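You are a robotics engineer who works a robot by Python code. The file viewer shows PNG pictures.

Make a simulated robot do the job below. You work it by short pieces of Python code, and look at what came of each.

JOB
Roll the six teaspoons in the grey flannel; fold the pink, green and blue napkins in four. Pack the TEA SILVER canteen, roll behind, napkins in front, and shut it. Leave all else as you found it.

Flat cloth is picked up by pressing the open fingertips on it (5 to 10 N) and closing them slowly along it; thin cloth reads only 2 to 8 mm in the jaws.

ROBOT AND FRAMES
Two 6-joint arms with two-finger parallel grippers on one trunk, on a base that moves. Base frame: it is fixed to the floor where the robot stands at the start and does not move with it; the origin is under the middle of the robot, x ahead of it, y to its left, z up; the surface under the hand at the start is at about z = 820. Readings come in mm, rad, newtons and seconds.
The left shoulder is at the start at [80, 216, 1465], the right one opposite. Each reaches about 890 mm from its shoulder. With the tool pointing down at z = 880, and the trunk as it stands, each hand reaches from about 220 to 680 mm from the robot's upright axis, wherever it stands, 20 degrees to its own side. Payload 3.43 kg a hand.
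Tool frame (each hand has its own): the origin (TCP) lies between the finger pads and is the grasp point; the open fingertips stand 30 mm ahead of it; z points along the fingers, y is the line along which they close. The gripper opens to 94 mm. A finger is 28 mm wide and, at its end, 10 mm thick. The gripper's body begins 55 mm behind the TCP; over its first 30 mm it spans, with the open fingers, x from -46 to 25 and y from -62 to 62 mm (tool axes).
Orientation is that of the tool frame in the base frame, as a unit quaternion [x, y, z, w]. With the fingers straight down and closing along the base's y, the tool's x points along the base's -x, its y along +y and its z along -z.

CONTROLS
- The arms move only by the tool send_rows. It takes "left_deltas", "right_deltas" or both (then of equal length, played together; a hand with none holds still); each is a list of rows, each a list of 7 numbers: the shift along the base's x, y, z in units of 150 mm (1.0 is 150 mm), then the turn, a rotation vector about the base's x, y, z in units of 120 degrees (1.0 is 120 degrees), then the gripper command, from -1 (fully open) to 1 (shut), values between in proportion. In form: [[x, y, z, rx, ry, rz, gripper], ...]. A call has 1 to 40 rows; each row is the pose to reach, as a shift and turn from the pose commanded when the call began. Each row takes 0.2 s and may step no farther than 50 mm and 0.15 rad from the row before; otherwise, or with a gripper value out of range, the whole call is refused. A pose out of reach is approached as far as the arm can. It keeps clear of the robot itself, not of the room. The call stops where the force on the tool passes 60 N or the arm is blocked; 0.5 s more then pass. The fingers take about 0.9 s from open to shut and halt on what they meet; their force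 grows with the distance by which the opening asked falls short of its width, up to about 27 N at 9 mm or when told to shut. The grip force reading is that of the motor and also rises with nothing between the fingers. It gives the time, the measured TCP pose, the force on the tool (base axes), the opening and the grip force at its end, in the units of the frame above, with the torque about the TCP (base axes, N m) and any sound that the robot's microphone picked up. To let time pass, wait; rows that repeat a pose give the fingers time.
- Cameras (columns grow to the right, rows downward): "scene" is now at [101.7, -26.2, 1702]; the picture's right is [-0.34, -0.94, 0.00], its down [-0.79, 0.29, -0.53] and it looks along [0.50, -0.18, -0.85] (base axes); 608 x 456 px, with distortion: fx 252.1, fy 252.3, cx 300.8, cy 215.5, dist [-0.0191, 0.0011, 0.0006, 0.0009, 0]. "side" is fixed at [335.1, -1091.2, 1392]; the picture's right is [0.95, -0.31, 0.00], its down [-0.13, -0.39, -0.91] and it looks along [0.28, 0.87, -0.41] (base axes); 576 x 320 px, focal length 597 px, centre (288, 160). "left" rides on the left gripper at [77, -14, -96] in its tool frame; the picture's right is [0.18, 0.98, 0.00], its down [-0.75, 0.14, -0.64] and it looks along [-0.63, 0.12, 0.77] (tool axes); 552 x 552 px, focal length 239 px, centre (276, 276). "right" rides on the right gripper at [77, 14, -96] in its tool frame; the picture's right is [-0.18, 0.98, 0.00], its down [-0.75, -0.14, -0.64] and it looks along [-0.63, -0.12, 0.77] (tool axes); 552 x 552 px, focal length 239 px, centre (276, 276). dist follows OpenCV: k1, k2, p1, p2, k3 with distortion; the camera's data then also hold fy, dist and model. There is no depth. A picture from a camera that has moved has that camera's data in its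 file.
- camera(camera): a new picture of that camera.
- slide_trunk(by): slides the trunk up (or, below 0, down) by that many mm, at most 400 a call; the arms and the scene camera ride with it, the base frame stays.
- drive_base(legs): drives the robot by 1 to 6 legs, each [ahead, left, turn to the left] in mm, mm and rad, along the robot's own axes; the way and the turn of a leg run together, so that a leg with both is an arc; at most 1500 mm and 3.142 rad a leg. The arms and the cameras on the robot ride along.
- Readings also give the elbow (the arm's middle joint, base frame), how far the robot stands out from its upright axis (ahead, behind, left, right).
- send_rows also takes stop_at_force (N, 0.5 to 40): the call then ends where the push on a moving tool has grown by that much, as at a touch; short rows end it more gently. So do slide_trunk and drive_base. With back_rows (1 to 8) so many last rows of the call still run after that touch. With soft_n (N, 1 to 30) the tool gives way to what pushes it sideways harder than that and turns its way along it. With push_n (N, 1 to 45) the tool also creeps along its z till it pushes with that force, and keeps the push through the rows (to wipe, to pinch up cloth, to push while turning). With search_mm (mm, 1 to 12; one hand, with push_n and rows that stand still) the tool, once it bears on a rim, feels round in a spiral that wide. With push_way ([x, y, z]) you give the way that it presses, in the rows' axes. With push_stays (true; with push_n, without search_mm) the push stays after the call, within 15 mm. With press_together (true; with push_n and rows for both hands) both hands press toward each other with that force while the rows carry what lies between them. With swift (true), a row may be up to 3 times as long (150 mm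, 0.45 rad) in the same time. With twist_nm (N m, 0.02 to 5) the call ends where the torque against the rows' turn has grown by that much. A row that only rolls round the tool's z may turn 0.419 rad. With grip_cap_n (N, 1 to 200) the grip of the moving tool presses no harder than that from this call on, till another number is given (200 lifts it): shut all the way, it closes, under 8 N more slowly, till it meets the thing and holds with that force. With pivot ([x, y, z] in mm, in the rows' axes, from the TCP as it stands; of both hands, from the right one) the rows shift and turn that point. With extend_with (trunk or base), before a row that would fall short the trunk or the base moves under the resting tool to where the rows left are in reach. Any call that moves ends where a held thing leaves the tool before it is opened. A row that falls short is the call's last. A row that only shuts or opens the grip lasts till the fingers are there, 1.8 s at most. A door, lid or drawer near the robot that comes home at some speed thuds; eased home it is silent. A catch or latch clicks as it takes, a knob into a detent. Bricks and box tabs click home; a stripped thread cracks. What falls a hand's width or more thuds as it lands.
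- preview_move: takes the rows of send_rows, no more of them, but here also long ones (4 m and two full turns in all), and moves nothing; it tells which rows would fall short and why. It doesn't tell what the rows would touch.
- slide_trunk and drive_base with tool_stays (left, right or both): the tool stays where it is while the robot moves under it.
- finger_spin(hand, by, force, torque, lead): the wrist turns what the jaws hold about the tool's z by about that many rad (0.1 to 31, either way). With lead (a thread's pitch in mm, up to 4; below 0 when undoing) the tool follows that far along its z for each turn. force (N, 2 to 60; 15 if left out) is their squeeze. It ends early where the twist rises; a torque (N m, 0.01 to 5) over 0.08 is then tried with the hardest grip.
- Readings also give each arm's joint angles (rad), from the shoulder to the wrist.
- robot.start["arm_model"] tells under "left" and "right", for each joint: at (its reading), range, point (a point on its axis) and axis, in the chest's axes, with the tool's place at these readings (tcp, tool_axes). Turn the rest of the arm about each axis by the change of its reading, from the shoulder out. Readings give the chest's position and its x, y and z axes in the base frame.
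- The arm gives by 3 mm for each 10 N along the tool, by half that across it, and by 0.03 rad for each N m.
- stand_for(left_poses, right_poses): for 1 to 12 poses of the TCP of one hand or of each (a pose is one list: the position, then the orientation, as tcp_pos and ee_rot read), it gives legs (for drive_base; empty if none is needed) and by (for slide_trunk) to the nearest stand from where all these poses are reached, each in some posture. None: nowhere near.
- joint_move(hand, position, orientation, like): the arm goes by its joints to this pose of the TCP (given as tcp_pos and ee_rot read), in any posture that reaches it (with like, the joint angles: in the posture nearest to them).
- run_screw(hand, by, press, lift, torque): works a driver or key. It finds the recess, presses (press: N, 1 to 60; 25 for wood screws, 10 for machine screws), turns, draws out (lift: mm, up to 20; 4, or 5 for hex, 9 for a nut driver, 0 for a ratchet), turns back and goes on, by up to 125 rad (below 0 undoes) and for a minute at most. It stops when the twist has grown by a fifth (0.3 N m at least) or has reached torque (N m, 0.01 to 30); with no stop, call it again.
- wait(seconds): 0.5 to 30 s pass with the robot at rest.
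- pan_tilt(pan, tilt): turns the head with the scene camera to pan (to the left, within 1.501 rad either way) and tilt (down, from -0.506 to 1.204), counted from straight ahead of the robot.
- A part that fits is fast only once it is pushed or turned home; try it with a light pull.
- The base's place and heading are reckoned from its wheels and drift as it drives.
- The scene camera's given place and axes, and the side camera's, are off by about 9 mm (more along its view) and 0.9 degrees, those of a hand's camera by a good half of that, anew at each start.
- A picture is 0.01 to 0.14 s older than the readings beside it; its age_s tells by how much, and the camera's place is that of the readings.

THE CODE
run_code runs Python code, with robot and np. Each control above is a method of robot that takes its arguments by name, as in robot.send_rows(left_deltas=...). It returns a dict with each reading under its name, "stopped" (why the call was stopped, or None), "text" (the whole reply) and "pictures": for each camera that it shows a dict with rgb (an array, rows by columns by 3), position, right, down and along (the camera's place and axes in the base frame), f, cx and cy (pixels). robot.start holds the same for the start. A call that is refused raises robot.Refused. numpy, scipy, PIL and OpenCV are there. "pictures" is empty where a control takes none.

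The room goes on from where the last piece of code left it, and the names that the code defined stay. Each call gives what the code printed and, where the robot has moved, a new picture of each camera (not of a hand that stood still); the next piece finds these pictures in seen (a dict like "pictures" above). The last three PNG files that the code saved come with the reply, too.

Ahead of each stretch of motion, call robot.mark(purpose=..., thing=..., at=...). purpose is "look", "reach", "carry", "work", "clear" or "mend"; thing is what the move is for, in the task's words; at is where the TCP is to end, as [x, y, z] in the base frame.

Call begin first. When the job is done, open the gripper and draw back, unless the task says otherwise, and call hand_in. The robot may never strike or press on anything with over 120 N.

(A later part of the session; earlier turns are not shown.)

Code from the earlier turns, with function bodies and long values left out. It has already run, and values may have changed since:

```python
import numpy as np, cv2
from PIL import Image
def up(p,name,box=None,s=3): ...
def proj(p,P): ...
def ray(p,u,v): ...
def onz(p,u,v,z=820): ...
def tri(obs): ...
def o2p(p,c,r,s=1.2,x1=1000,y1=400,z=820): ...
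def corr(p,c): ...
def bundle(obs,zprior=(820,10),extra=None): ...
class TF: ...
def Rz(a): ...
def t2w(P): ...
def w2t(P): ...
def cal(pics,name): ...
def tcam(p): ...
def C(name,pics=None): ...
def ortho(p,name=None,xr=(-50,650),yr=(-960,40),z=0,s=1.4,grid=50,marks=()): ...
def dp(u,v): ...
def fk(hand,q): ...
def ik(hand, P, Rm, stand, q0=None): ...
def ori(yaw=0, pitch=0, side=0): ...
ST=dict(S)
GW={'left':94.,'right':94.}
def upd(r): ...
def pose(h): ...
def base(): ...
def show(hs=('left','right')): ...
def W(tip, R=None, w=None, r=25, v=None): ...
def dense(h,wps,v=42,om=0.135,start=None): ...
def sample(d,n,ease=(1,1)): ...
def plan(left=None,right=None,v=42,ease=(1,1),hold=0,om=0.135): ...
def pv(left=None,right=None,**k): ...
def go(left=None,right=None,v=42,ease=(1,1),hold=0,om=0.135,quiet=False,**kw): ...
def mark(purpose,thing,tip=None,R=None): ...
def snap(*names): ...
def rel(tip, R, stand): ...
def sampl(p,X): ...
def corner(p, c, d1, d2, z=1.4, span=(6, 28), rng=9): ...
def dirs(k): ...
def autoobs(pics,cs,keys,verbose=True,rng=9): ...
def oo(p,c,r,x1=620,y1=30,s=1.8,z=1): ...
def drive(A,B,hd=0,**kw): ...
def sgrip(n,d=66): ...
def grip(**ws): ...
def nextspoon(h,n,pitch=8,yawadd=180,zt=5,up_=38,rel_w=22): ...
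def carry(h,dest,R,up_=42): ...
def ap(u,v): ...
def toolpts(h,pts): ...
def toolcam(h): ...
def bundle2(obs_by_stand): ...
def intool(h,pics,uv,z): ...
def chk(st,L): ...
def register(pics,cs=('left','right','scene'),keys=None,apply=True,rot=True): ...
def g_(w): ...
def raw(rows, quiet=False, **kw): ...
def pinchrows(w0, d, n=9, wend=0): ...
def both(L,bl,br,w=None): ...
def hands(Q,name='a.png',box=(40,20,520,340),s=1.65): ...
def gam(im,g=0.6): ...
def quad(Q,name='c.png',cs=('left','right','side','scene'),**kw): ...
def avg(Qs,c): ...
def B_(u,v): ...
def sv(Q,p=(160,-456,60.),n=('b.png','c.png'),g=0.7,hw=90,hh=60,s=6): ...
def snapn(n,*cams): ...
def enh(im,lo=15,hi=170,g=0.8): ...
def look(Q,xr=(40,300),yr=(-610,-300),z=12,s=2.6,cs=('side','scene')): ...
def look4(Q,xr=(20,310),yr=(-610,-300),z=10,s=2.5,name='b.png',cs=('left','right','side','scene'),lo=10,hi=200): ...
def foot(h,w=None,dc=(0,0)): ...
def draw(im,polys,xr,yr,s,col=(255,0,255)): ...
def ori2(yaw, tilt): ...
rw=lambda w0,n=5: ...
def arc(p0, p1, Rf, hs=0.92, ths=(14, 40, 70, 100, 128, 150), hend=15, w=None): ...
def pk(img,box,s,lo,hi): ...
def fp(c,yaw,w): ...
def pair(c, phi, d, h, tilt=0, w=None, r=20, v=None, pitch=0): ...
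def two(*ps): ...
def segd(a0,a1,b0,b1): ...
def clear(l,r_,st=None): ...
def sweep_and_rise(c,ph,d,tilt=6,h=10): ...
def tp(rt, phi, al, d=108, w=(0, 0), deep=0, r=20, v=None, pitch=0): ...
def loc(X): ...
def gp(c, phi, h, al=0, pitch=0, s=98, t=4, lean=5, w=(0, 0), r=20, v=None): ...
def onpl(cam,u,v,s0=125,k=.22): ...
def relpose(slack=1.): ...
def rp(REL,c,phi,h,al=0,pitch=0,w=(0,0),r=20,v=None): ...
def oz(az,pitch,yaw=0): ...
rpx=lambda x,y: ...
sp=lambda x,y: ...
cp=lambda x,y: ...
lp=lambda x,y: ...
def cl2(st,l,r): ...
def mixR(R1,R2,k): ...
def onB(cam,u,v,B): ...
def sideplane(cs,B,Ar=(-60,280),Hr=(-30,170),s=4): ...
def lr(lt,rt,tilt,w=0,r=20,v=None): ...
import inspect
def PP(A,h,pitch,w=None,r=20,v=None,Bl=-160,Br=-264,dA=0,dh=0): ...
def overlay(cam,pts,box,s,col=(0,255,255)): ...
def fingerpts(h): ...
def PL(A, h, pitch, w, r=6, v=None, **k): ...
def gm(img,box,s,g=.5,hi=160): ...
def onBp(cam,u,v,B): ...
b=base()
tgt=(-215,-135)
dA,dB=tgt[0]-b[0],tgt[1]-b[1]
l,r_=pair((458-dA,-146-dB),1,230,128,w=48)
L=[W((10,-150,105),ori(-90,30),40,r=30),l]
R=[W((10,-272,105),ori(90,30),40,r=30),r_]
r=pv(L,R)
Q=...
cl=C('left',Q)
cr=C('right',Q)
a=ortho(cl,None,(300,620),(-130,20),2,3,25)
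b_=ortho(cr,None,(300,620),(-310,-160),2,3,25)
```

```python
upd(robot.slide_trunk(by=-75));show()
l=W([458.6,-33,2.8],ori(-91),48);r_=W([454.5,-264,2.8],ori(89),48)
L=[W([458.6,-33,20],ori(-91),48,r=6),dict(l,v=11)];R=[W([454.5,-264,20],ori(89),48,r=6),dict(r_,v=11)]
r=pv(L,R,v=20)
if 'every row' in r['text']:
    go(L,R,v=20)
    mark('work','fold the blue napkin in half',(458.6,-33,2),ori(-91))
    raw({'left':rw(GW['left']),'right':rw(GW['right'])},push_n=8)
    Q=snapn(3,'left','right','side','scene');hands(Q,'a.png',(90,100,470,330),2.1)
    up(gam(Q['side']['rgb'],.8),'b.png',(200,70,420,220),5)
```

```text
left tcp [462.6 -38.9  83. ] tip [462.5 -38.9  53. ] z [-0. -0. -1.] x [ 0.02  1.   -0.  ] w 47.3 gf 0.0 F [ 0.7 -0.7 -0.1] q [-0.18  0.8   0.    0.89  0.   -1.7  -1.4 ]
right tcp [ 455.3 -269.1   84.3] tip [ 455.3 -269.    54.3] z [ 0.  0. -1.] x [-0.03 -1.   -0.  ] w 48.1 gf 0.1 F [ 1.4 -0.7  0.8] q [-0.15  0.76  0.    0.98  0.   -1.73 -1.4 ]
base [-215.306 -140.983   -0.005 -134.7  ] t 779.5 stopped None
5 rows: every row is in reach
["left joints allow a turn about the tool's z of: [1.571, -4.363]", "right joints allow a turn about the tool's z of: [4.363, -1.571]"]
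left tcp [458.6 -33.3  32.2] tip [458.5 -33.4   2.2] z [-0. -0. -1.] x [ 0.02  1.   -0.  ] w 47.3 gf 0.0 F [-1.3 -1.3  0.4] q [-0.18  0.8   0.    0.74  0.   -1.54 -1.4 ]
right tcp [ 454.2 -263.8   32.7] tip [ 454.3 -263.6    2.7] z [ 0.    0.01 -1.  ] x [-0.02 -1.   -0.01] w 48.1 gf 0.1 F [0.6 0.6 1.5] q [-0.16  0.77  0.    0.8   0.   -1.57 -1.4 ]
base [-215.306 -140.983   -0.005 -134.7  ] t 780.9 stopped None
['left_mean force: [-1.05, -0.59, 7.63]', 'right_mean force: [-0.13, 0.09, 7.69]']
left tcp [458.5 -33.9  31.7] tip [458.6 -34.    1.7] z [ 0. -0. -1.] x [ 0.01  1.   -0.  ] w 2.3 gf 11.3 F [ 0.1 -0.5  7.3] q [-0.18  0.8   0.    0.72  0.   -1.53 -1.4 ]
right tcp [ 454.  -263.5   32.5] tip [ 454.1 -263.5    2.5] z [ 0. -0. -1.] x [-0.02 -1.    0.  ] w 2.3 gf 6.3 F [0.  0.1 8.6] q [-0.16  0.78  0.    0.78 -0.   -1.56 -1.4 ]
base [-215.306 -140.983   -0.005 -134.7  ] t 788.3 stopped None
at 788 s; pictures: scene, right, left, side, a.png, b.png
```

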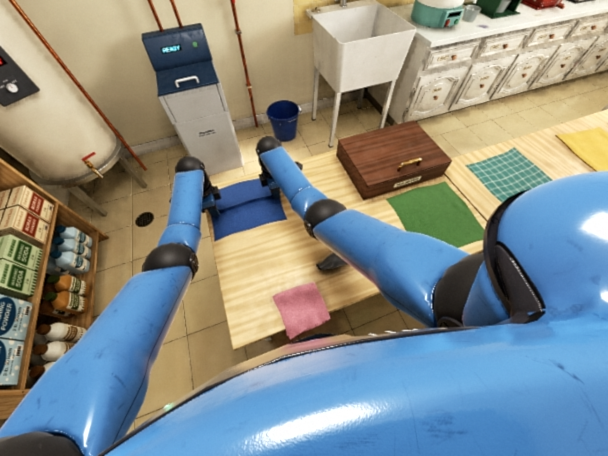

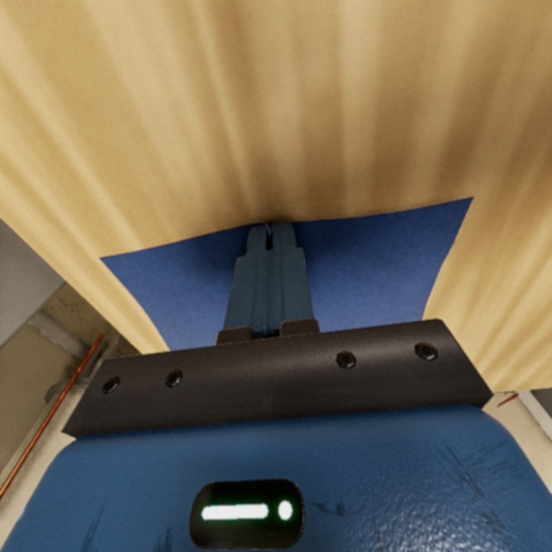

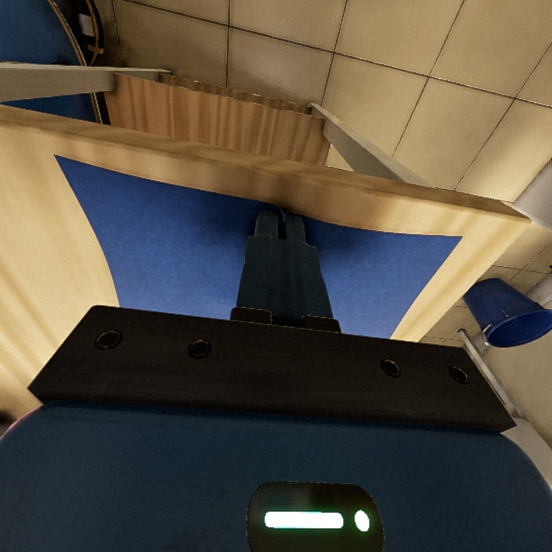

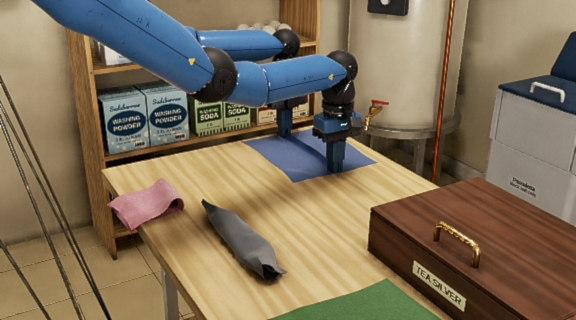

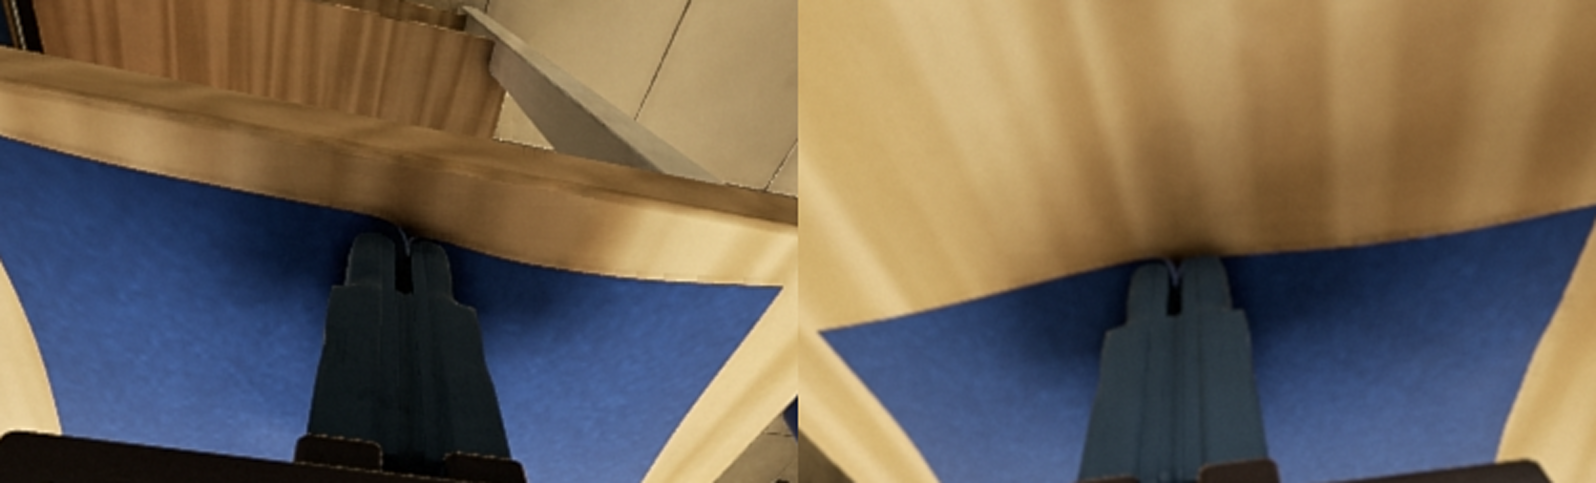

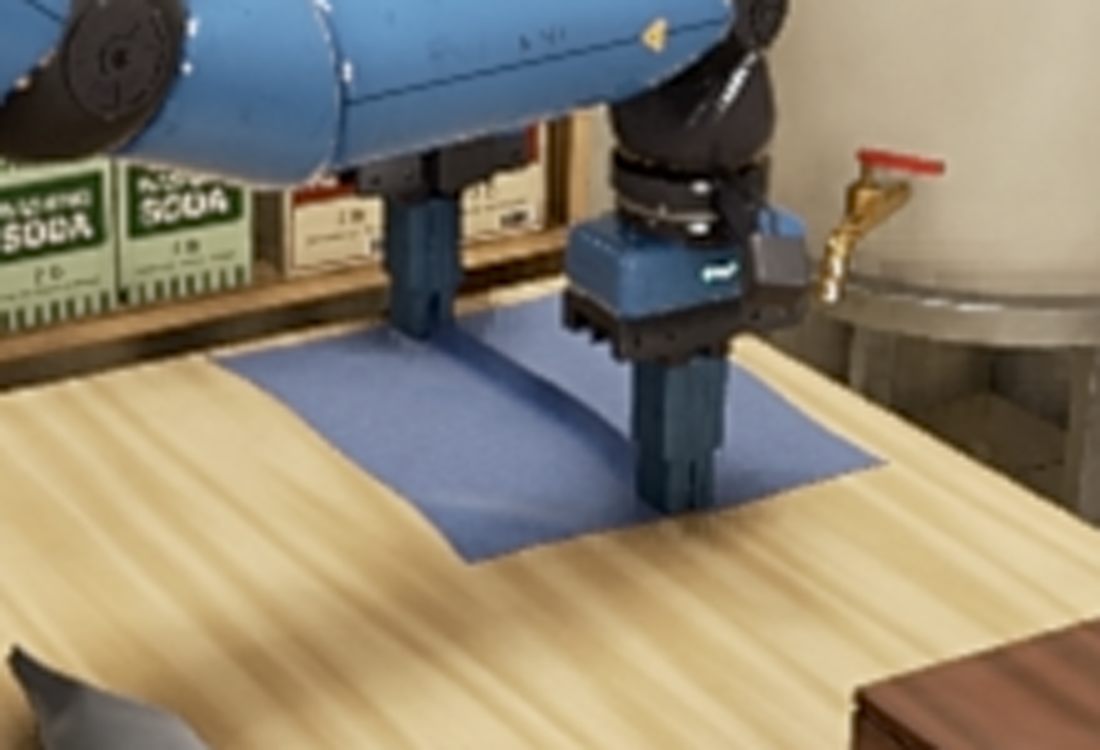

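```python
mark('work','fold the blue napkin in half',(228,-128,150),ori(-180))
upd(robot.slide_trunk(by=165));show()
d=229
L1,R1=two(pair((390,-185),28,d,160,pitch=4),pair((295,-240),60,d,156,pitch=5),pair((209,-276),90,d,152,pitch=5))
r=pv(L1,R1,v=28,om=0.11);print([clear(a,b) for a,b in zip(L1,R1)])
if 'every row' in r['text'] and min(ST['left_width'],ST['right_width'])>1:
    go(L1,R1,v=28,om=0.11)
Q=snapn(3,'left','right','side','scene');hands(Q,'a.png',(90,60,470,330),2.1)
up(gam(Q['side']['rgb'],.8),'b.png',(90,50,360,240),5)
```

```text
left tcp [459.2 -33.3 190.3] tip [459.  -33.4 160.3] z [-0. -0. -1.] x [ 0.01  1.   -0.  ] w 2.3 gf 11.3 F [-0.4 -1.3 -0.4] q [-0.18  0.8   0.    0.71  0.   -1.52 -1.4 ]
right tcp [ 454.8 -263.8  191.7] tip [ 454.7 -263.8  161.7] z [-0.  0. -1.] x [-0.02 -1.   -0.  ] w 2.3 gf 6.6 F [-0.1  1.1  0.8] q [-0.16  0.78  0.    0.77  0.   -1.55 -1.4 ]
base [-215.306 -140.983   -0.005   29.5  ] t 791.0 stopped None
16 rows: every row is in reach
[(224, (0, array([ 0.88, -1.53, -1.78])), (0, array([ 1.54, -1.79, -0.93]))), (192, (0, array([ 0.97, -1.55, -2.15])), (0, array([ 2.02, -1.86, -0.34]))), (143, (0, array([ 1.02, -1.57, -2.47])), (0, array([ 2.24, -1.82,  0.36])))]
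["left joints allow a turn about the tool's z of: [0.524, -5.411]", "right joints allow a turn about the tool's z of: [2.618, -3.316]"]
left tcp [ 320.2 -275.9  182.7] tip [ 322.8 -276.1  152.8] z [ 0.09 -0.01 -1.  ] x [ 1.   -0.    0.09] w 2.3 gf 10.7 F [-0.2 -0.7  1.3] q [-0.67  0.61  0.    1.03 -0.05 -1.57 -2.47]
right tcp [  91.7 -275.7  182.8] tip [  94.4 -275.9  152.9] z [ 0.09 -0.01 -1.  ] x [-1.    0.   -0.09] w 2.3 gf 6.2 F [ 0.5 -0.2  0.7] q [-0.37 -0.35  0.    2.24 -0.04 -1.81  0.36]
base [-215.306 -140.983   -0.005   29.5  ] t 795.3 stopped None
at 796 s; pictures: scene, right, left, side, a.png, b.png
```

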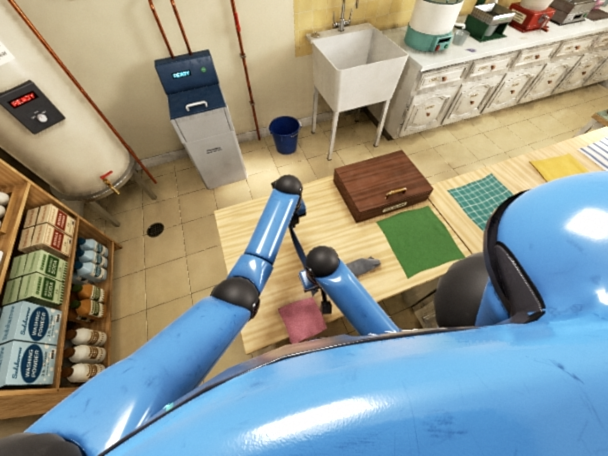

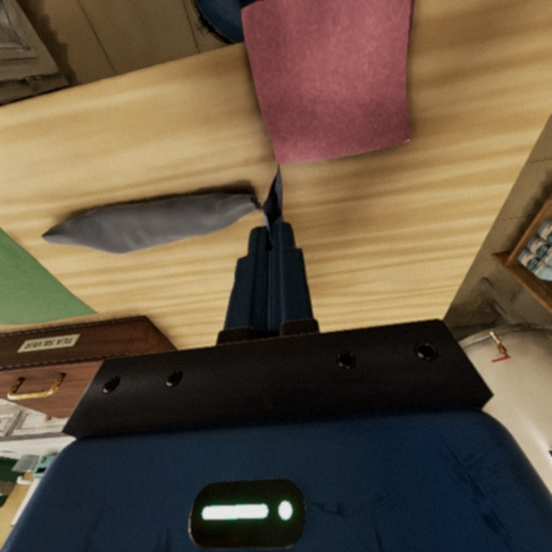

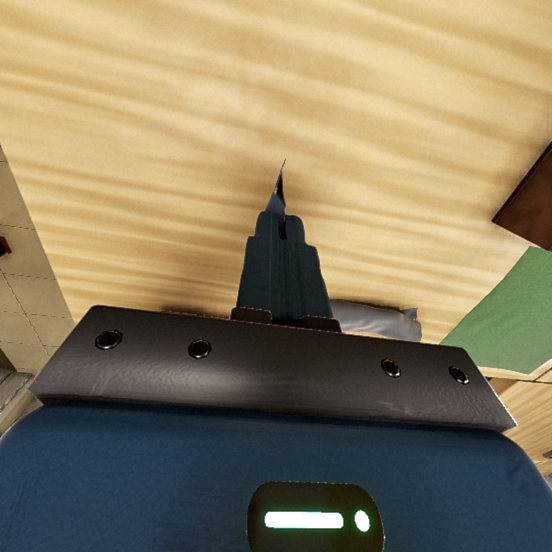

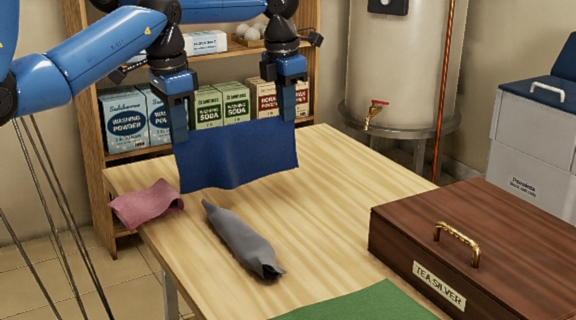

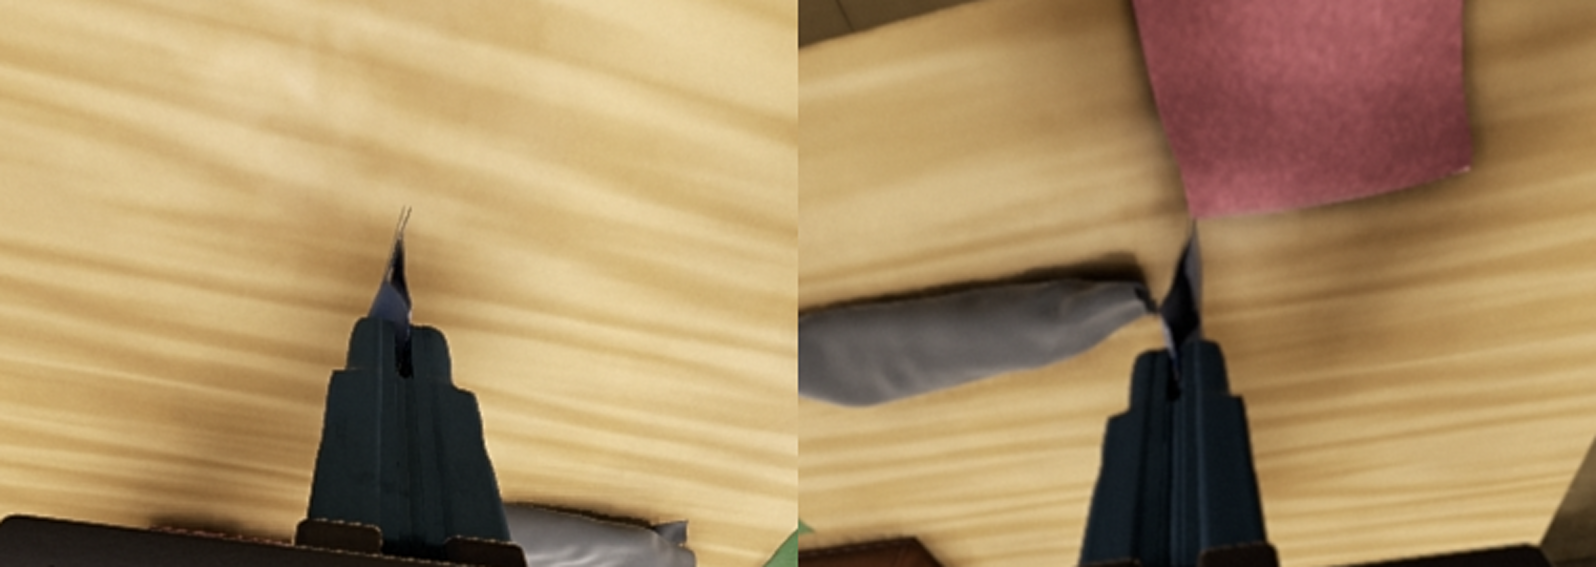

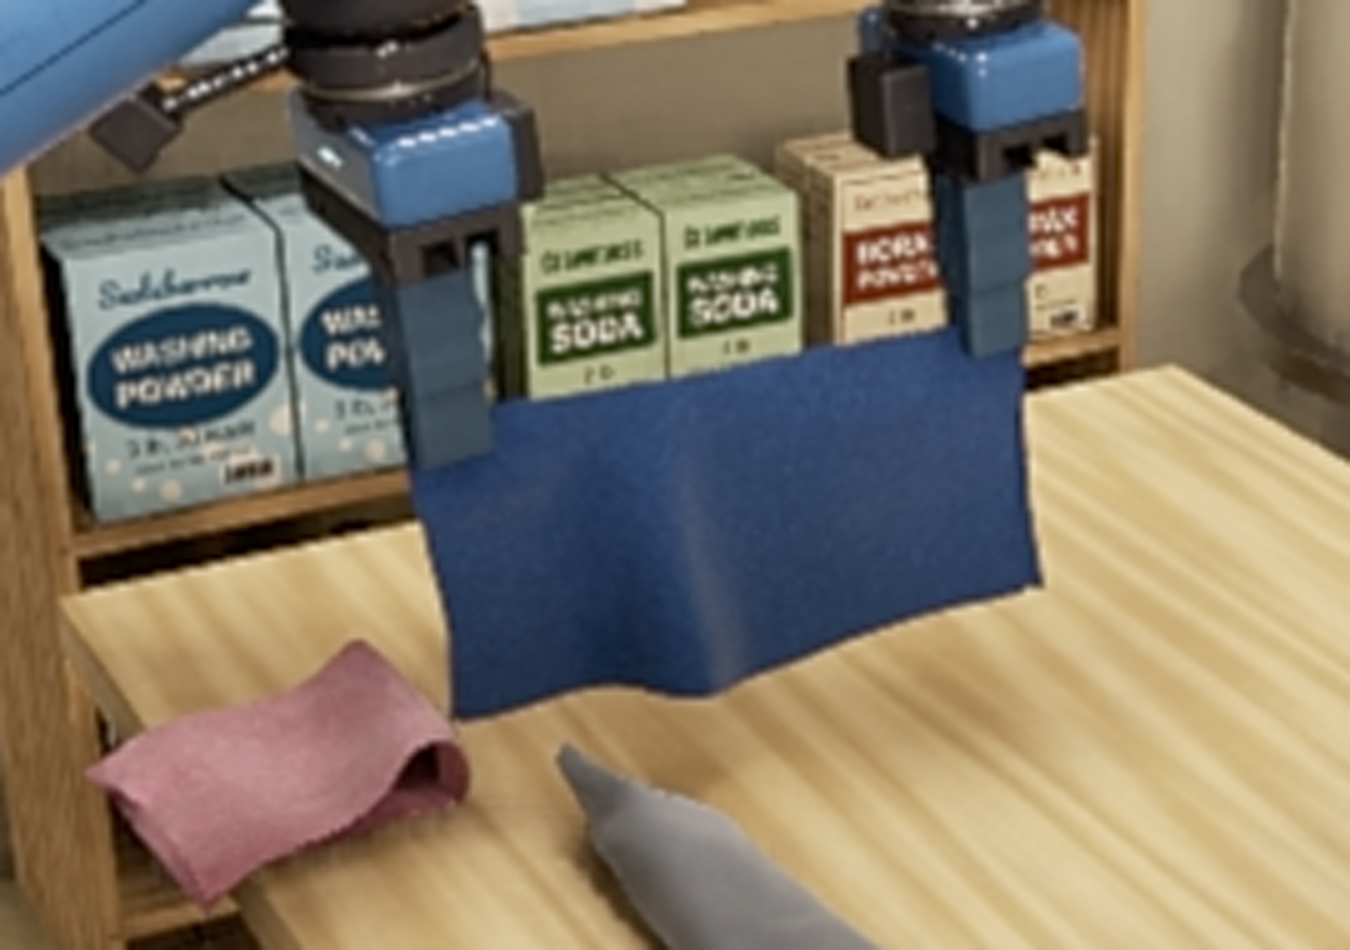

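```python
Image.fromarray(sideplane(C('side',Q),-276,(40,380),(0,200),3.5)).save('b.png')
cr=C('right',Q);cs=C('side',Q);cl=C('left',Q)
print(tri([(cr,279,163),(cs,90+455/5,50+718/5)]))
print(tri([(cl,284.5,159),(cs,90+1042/5,50+586/5)]))
```

```text
(array([  88.378, -270.283,   42.903]), [array([0. , 1.2]), array([-0.5,  0.2])])
(array([ 346.757, -281.581,   44.226]), [array([-0.3,  0.4]), array([0.2, 0. ])])
at 796 s; pictures: b.png
```

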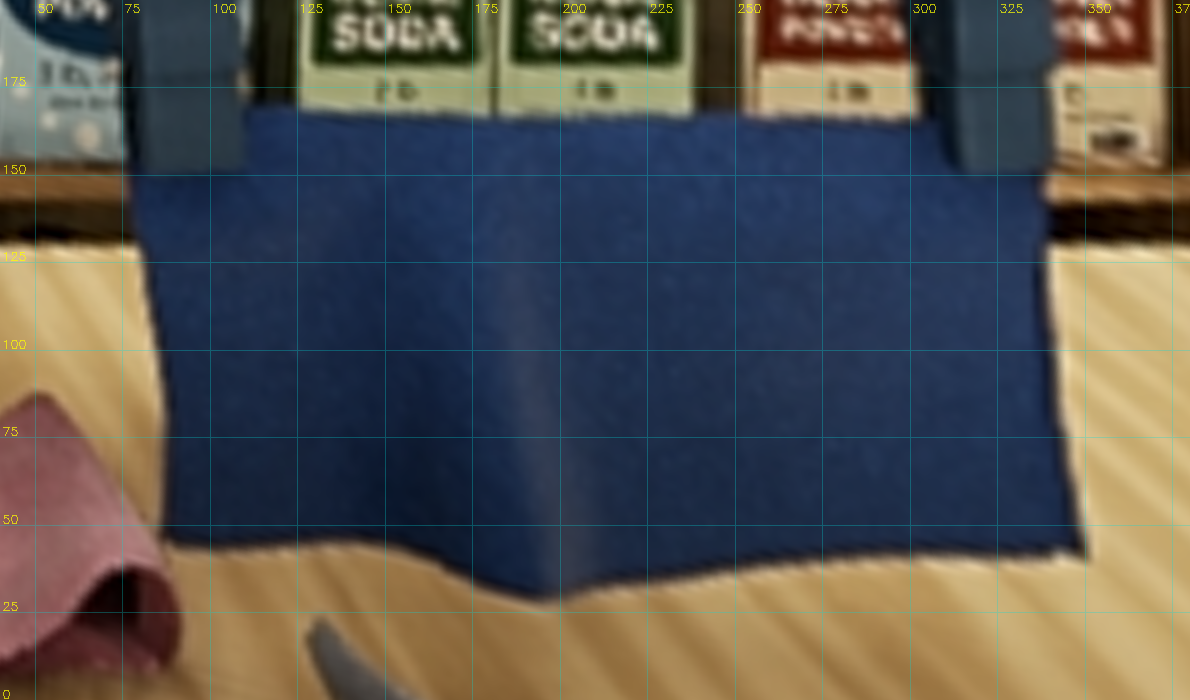

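```python
drive(-312,10,0)
c0=np.array([110.,-128]);uu=np.array([0,-1.]);ph=90
L2,R2=two(pair(c0,ph,d,122,pitch=2,r=8,v=24),pair(c0-10*uu,ph,d,106,pitch=0,r=8),pair(c0-59*uu,ph,d,59,3),pair(c0-112*uu,ph,d,10,8))
r=pv(L2,R2,v=18);print([clear(a,b) for a,b in zip(L2,R2)])
Q=snapn(2,'left','right','side','scene');hands(Q,'a.png',(90,20,470,330),2.1)
up(gam(Q['side']['rgb'],.8),'b.png',(60,50,330,240),5)
```

```text
[]
left tcp [ 227.  -125.2  181.3] tip [ 229.6 -125.3  151.4] z [ 0.09 -0.   -1.  ] x [1.   0.   0.09] w 2.3 gf 11.2 F [-1.1 -0.6  0.3] q [-0.68  0.61  0.    1.03 -0.05 -1.57 -2.47]
right tcp [  -1.4 -126.4  181.6] tip [   1.2 -126.5  151.7] z [ 0.09 -0.   -1.  ] x [-1.   -0.01 -0.09] w 2.3 gf 6.8 F [2.6 0.8 1.4] q [-0.37 -0.35  0.    2.24 -0.04 -1.81  0.35]
base [-311.307   12.417   -0.001   29.5  ] t 798.1 stopped None
12 rows: every row is in reach
[(146, (0, array([ 0.82, -1.47, -2.47])), (0, array([ 2.14, -1.77,  0.33]))), (146, (0, array([ 0.73, -1.43, -2.49])), (0, array([ 2.07, -1.76,  0.36]))), (136, (0, array([ 0.77, -1.34, -2.59])), (0, array([ 1.86, -1.66,  0.57]))), (130, (0, array([ 0.73, -1.2 , -2.75])), (0, array([ 1.57, -1.58,  0.77])))]
at 800 s; pictures: scene, right, left, side, a.png, b.png
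```

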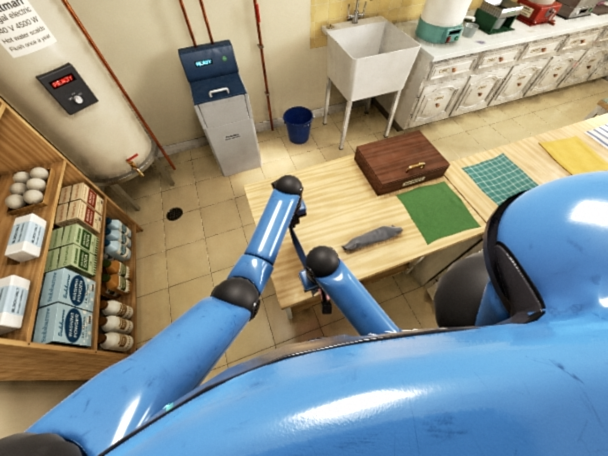

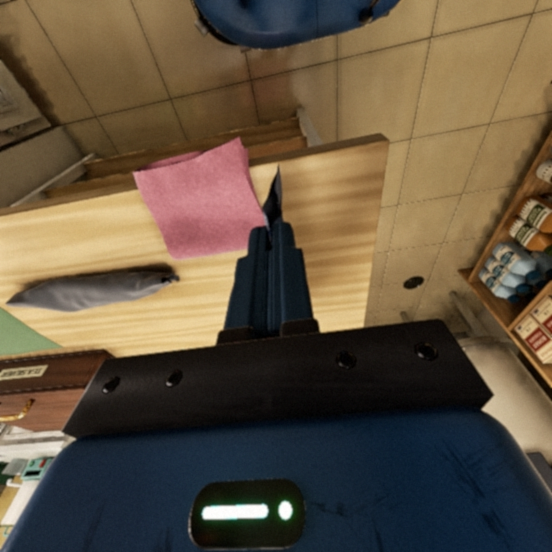

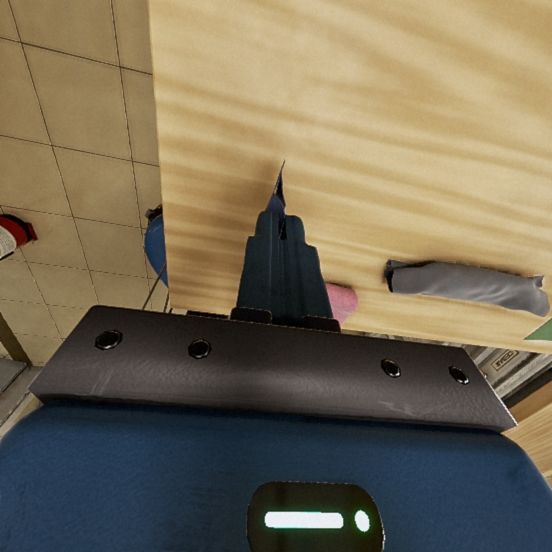

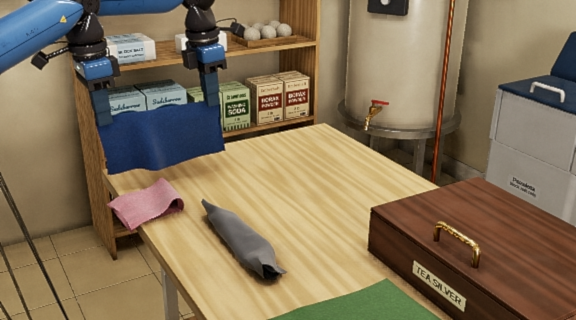

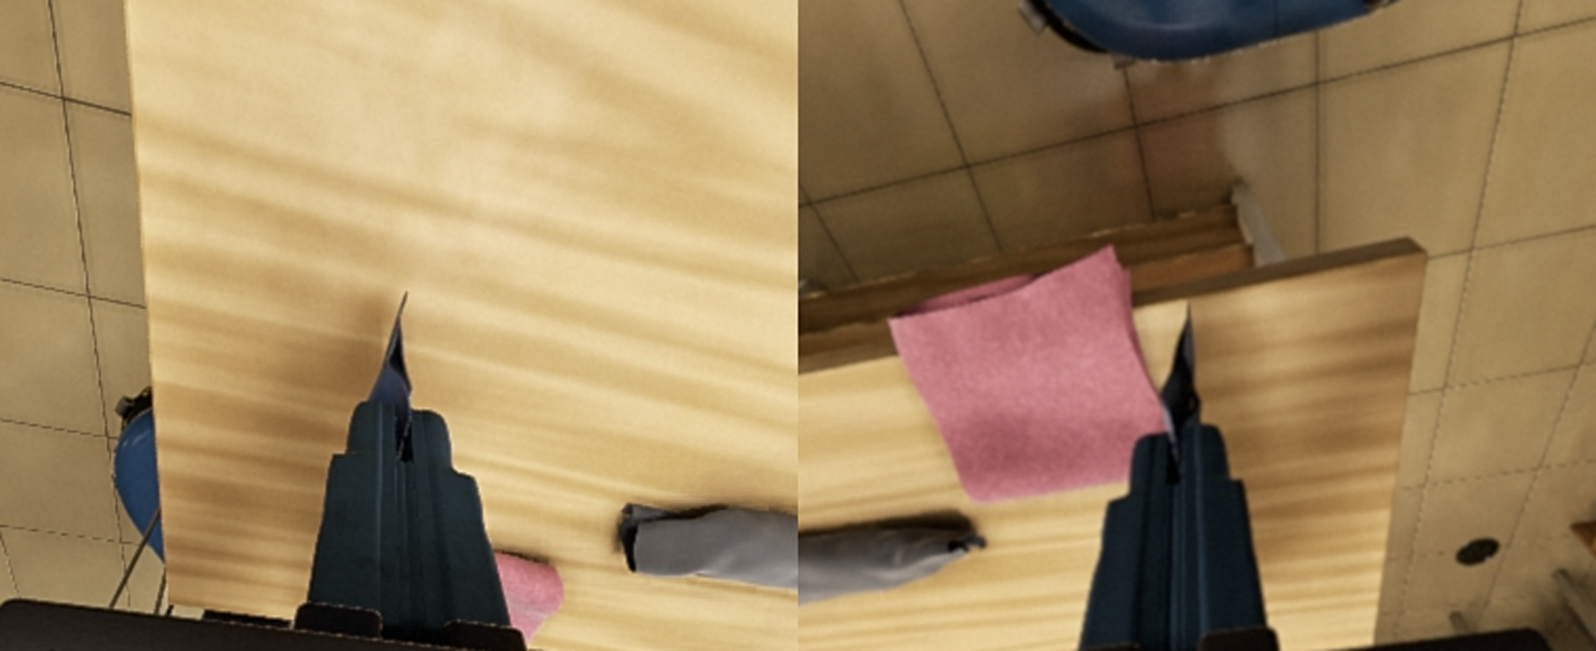

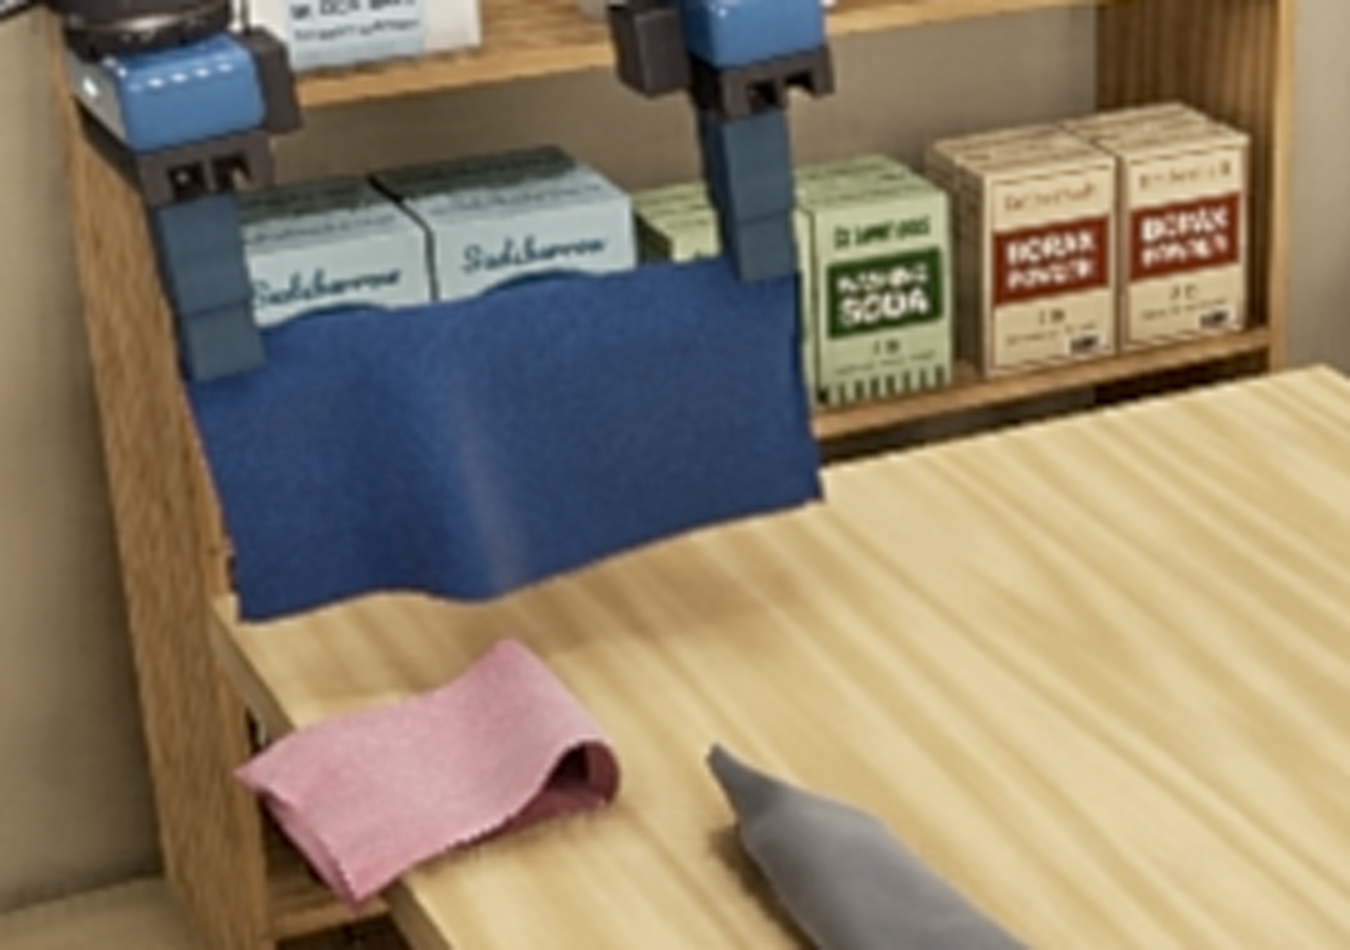

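```python
tc=onz(C('right',Q),388.6,140,0);print('table corner',tc.round(1))
c0=np.array([108.5,-124])+(tc[:2]-[3.5,1.5])*0.7
L2,R2=two(pair(c0,ph,d,124,pitch=1,r=8,v=24),pair(c0-9*uu,ph,d,107,pitch=0,r=8),pair(c0-58*uu,ph,d,59,3),pair(c0-111*uu,ph,d,10,9))
r=pv(L2,R2,v=18)
if 'every row' in r['text'] and np.abs(tc[:2]-[3.5,1.5]).max()<7:
    mark('work','fold the blue napkin in half',L2[-1]['tip'],L2[-1]['R'])
    go(L2,R2,v=18)
Q=snapn(3,'left','right','side','scene');hands(Q,'a.png',(90,60,470,330),2.1)
up(gam(Q['side']['rgb'],.8),'b.png',(60,90,300,240),5)
look4(Q,(-50,290),(-180,40),2,2.2,'c.png',lo=10,hi=240)
```

```text
table corner [ 6.  -4.3  0. ]
12 rows: every row is in reach
["left joints allow a turn about the tool's z of: [0.175, -5.76]", "right joints allow a turn about the tool's z of: [2.094, -3.665]"]
left tcp [222.2 -10.2  41. ] tip [222.3 -14.9  11.4] z [ 0.   -0.15 -0.99] x [ 1. -0.  0.] w 2.3 gf 11.6 F [-1.  -1.6  0.4] q [-0.43  0.49  0.    0.78  0.15 -1.21 -2.76]
right tcp [-6.1 -9.8 40.3] tip [ -6.1 -14.6  10.7] z [ 0.   -0.16 -0.99] x [-1. -0. -0.] w 2.3 gf 6.5 F [1.2 0.4 1.1] q [-0.79 -0.08  0.    1.56 -0.11 -1.59  0.79]
base [-311.732   12.816   -0.001   29.5  ] t 803.4 stopped None
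at 803 s; pictures: scene, right, left, side, a.png, b.png, c.png
```

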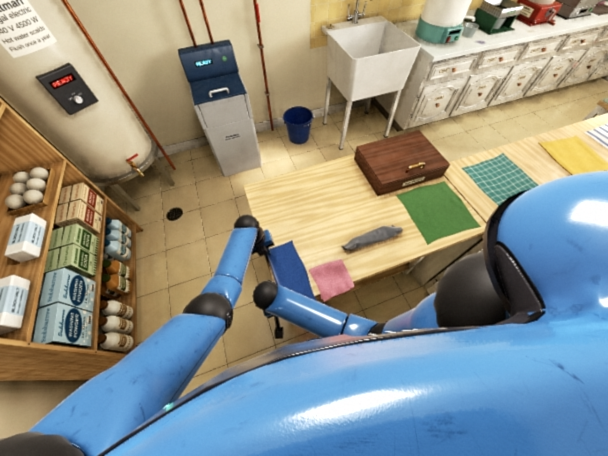

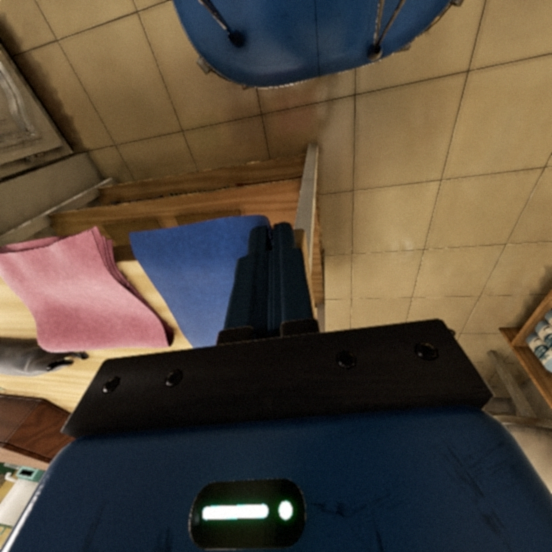

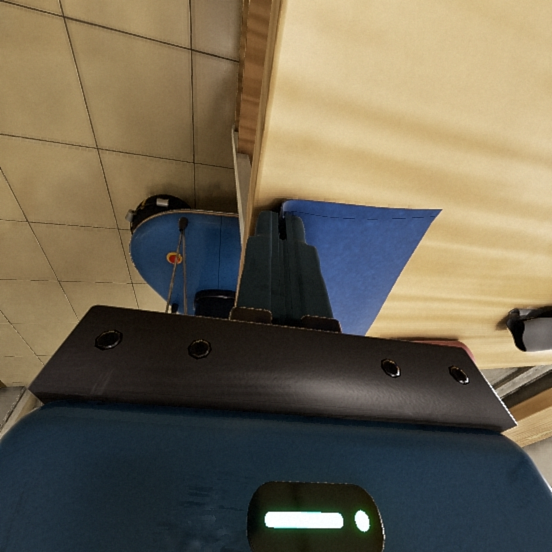

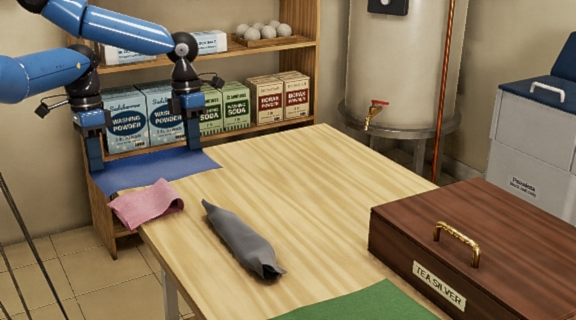

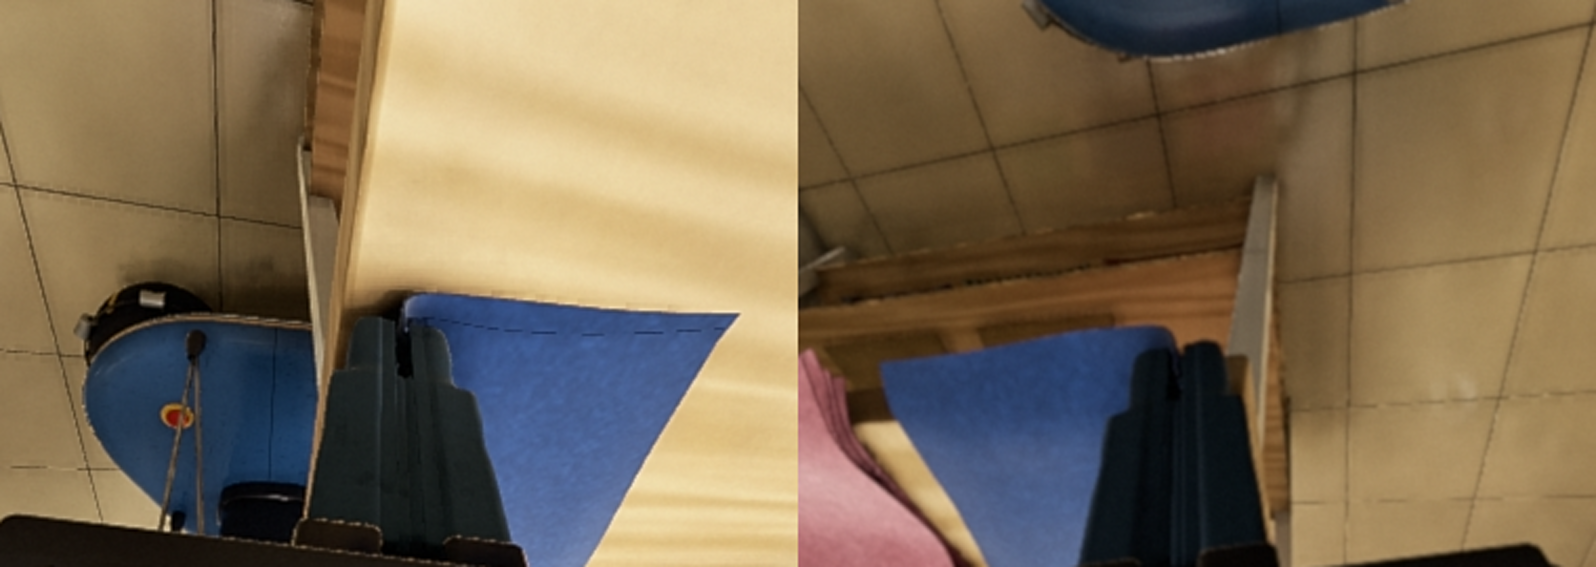

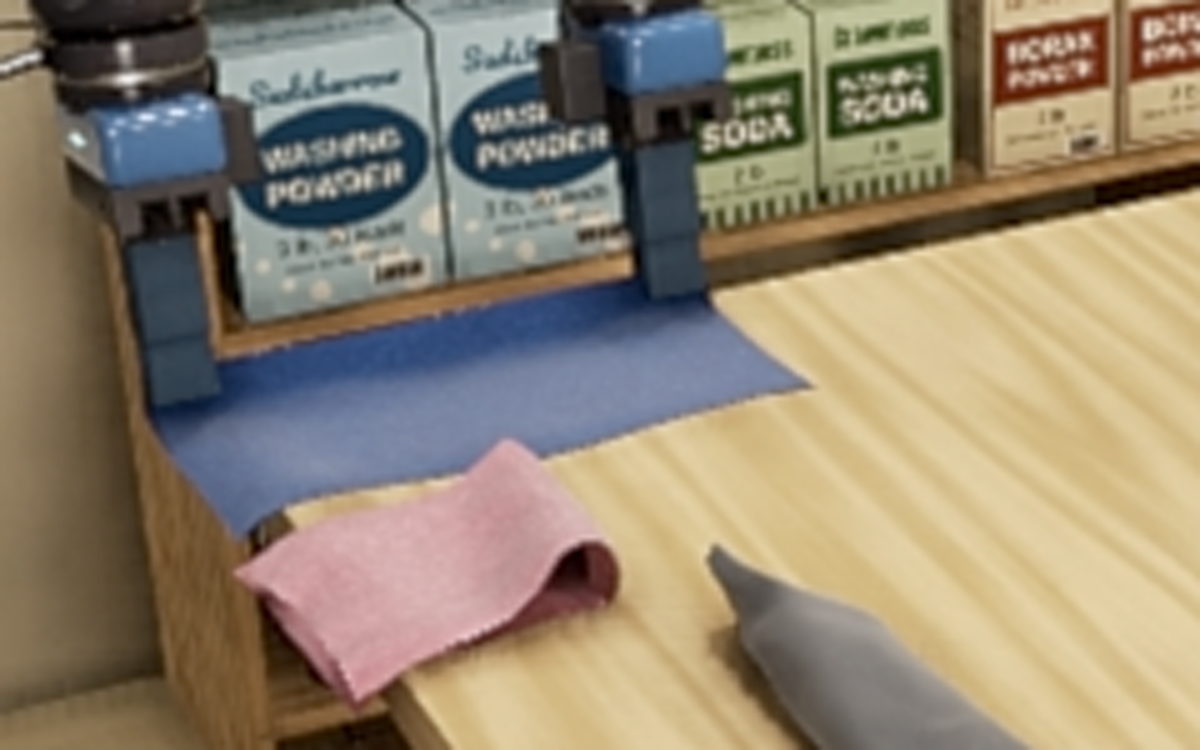

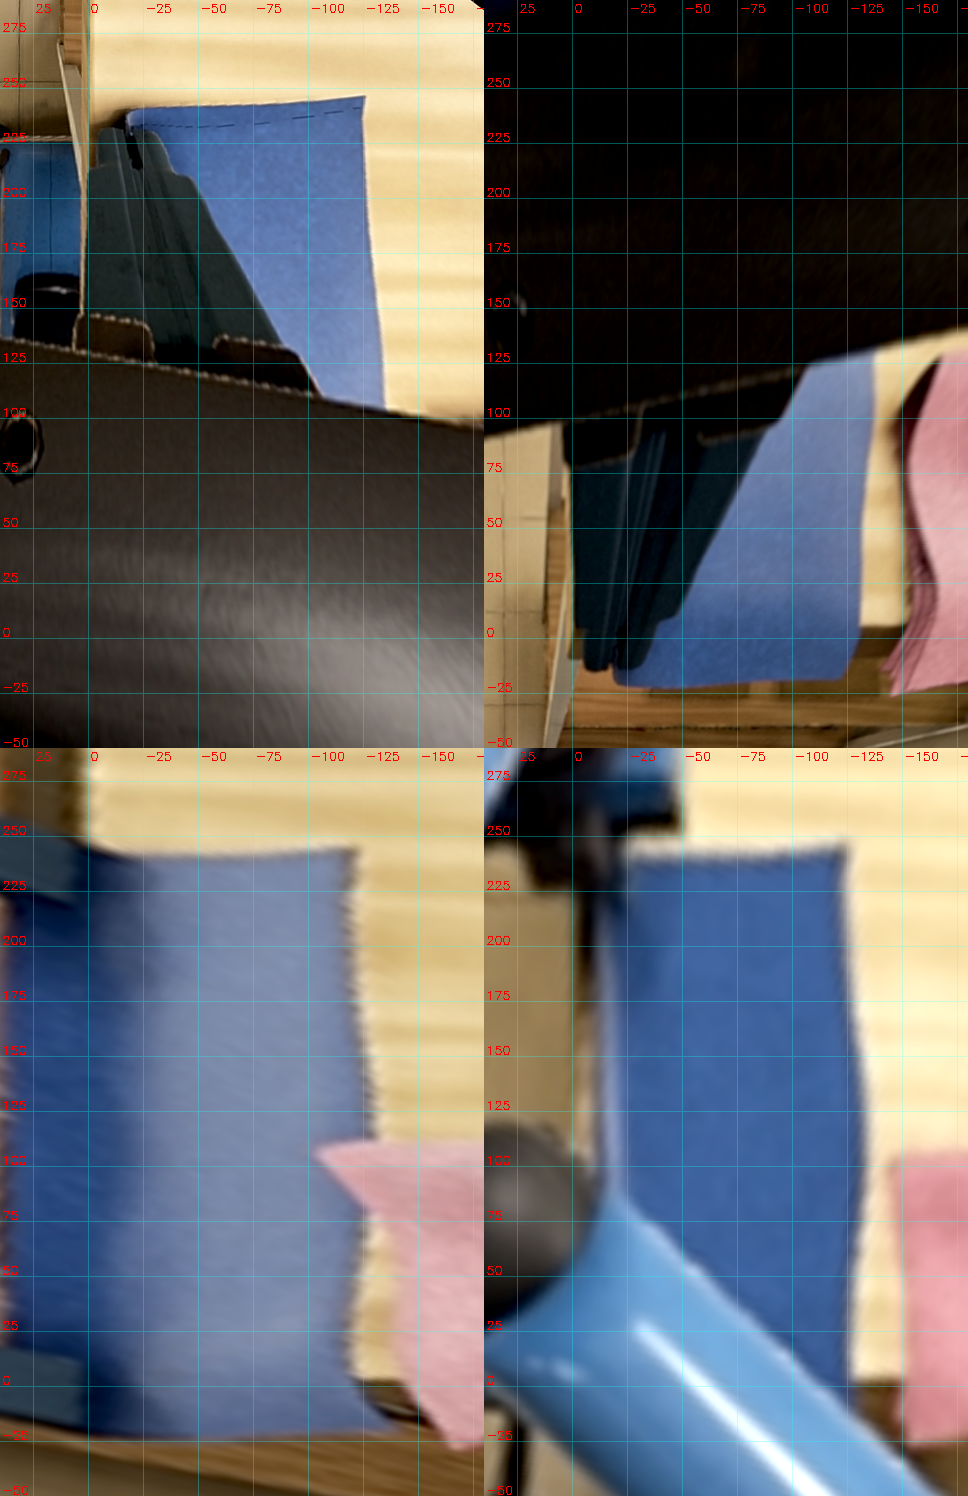

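```python
cc=c0-111*uu
L,R=sweep_and_rise(cc,ph,d,9,11)
L+= [W([200,45,80],ori(-135,15),45,r=30),W([95,26,92],ori(-90,48),56)]
R+= [W([35,-25,80],ori(45,15),45,r=30),W([95,-78,92],ori(90,48),56)]
r=pv(L,R,v=30);print([clear(a,b) for a,b in zip(L,R)])
if 'every row' in r['text']:
    mark('clear','blue napkin',L[2]['tip'],L[2]['R'])
    go(L[:3],R[:3],v=24,ease=(1,0),quiet=True)
    mark('reach','near end of the blue napkin',(0,-12,-10),ori(-90,95))
    go(L[3:],R[3:],v=34,ease=(0,1))
    Q=snapn(3,'left','right','side','scene');hands(Q,'a.png',(40,60,520,330),1.7)
    up(gam(Q['side']['rgb'],.8),'b.png',(60,90,300,240),5)
```

```text
20 rows: every row is in reach
[(125, (0, array([ 0.78, -1.21, -2.78])), (0, array([ 1.55, -1.59,  0.8 ]))), (118, (0, array([ 0.84, -1.28, -2.77])), (0, array([ 1.54, -1.55,  0.82]))), (108, (0, array([ 0.98, -1.43, -2.72])), (0, array([ 1.7 , -1.61,  0.78]))), (136, (0, array([ 1.48, -1.41, -1.89])), (0, array([ 1.9 , -1.47, -0.07]))), (104, (0, array([ 1.75, -1.04, -0.4 ])), (0, array([ 1.86, -0.85, -0.59])))]
["left joints allow a turn about the tool's z of: [0.175, -5.585]", "right joints allow a turn about the tool's z of: [2.094, -3.665]"]
["left joints allow a turn about the tool's z of: [2.618, -2.618]", "right joints allow a turn about the tool's z of: [2.443, -2.443]"]
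left tcp [ 72.5  26.4 112.7] tip [95.  26.3 92.8] z [ 0.75 -0.   -0.66] x [0.01 1.   0.01] w 54.6 gf 0.1 F [ 0.6 -1.   0.7] q [-0.93 -0.28  0.    1.75 -0.77 -1.04 -0.39]
right tcp [ 72.6 -78.2 111.3] tip [ 94.9 -78.2  91.2] z [ 0.74 -0.   -0.67] x [ 0. -1.  0.] w 54.3 gf 0.1 F [ 1.5 -1.7 -0.8] q [-0.7  -0.42  0.    1.85 -0.68 -0.86 -0.58]
base [-311.634   12.795   -0.001   29.5  ] t 809.2 stopped None
at 809 s; pictures: scene, right, left, side, a.png, b.png
```

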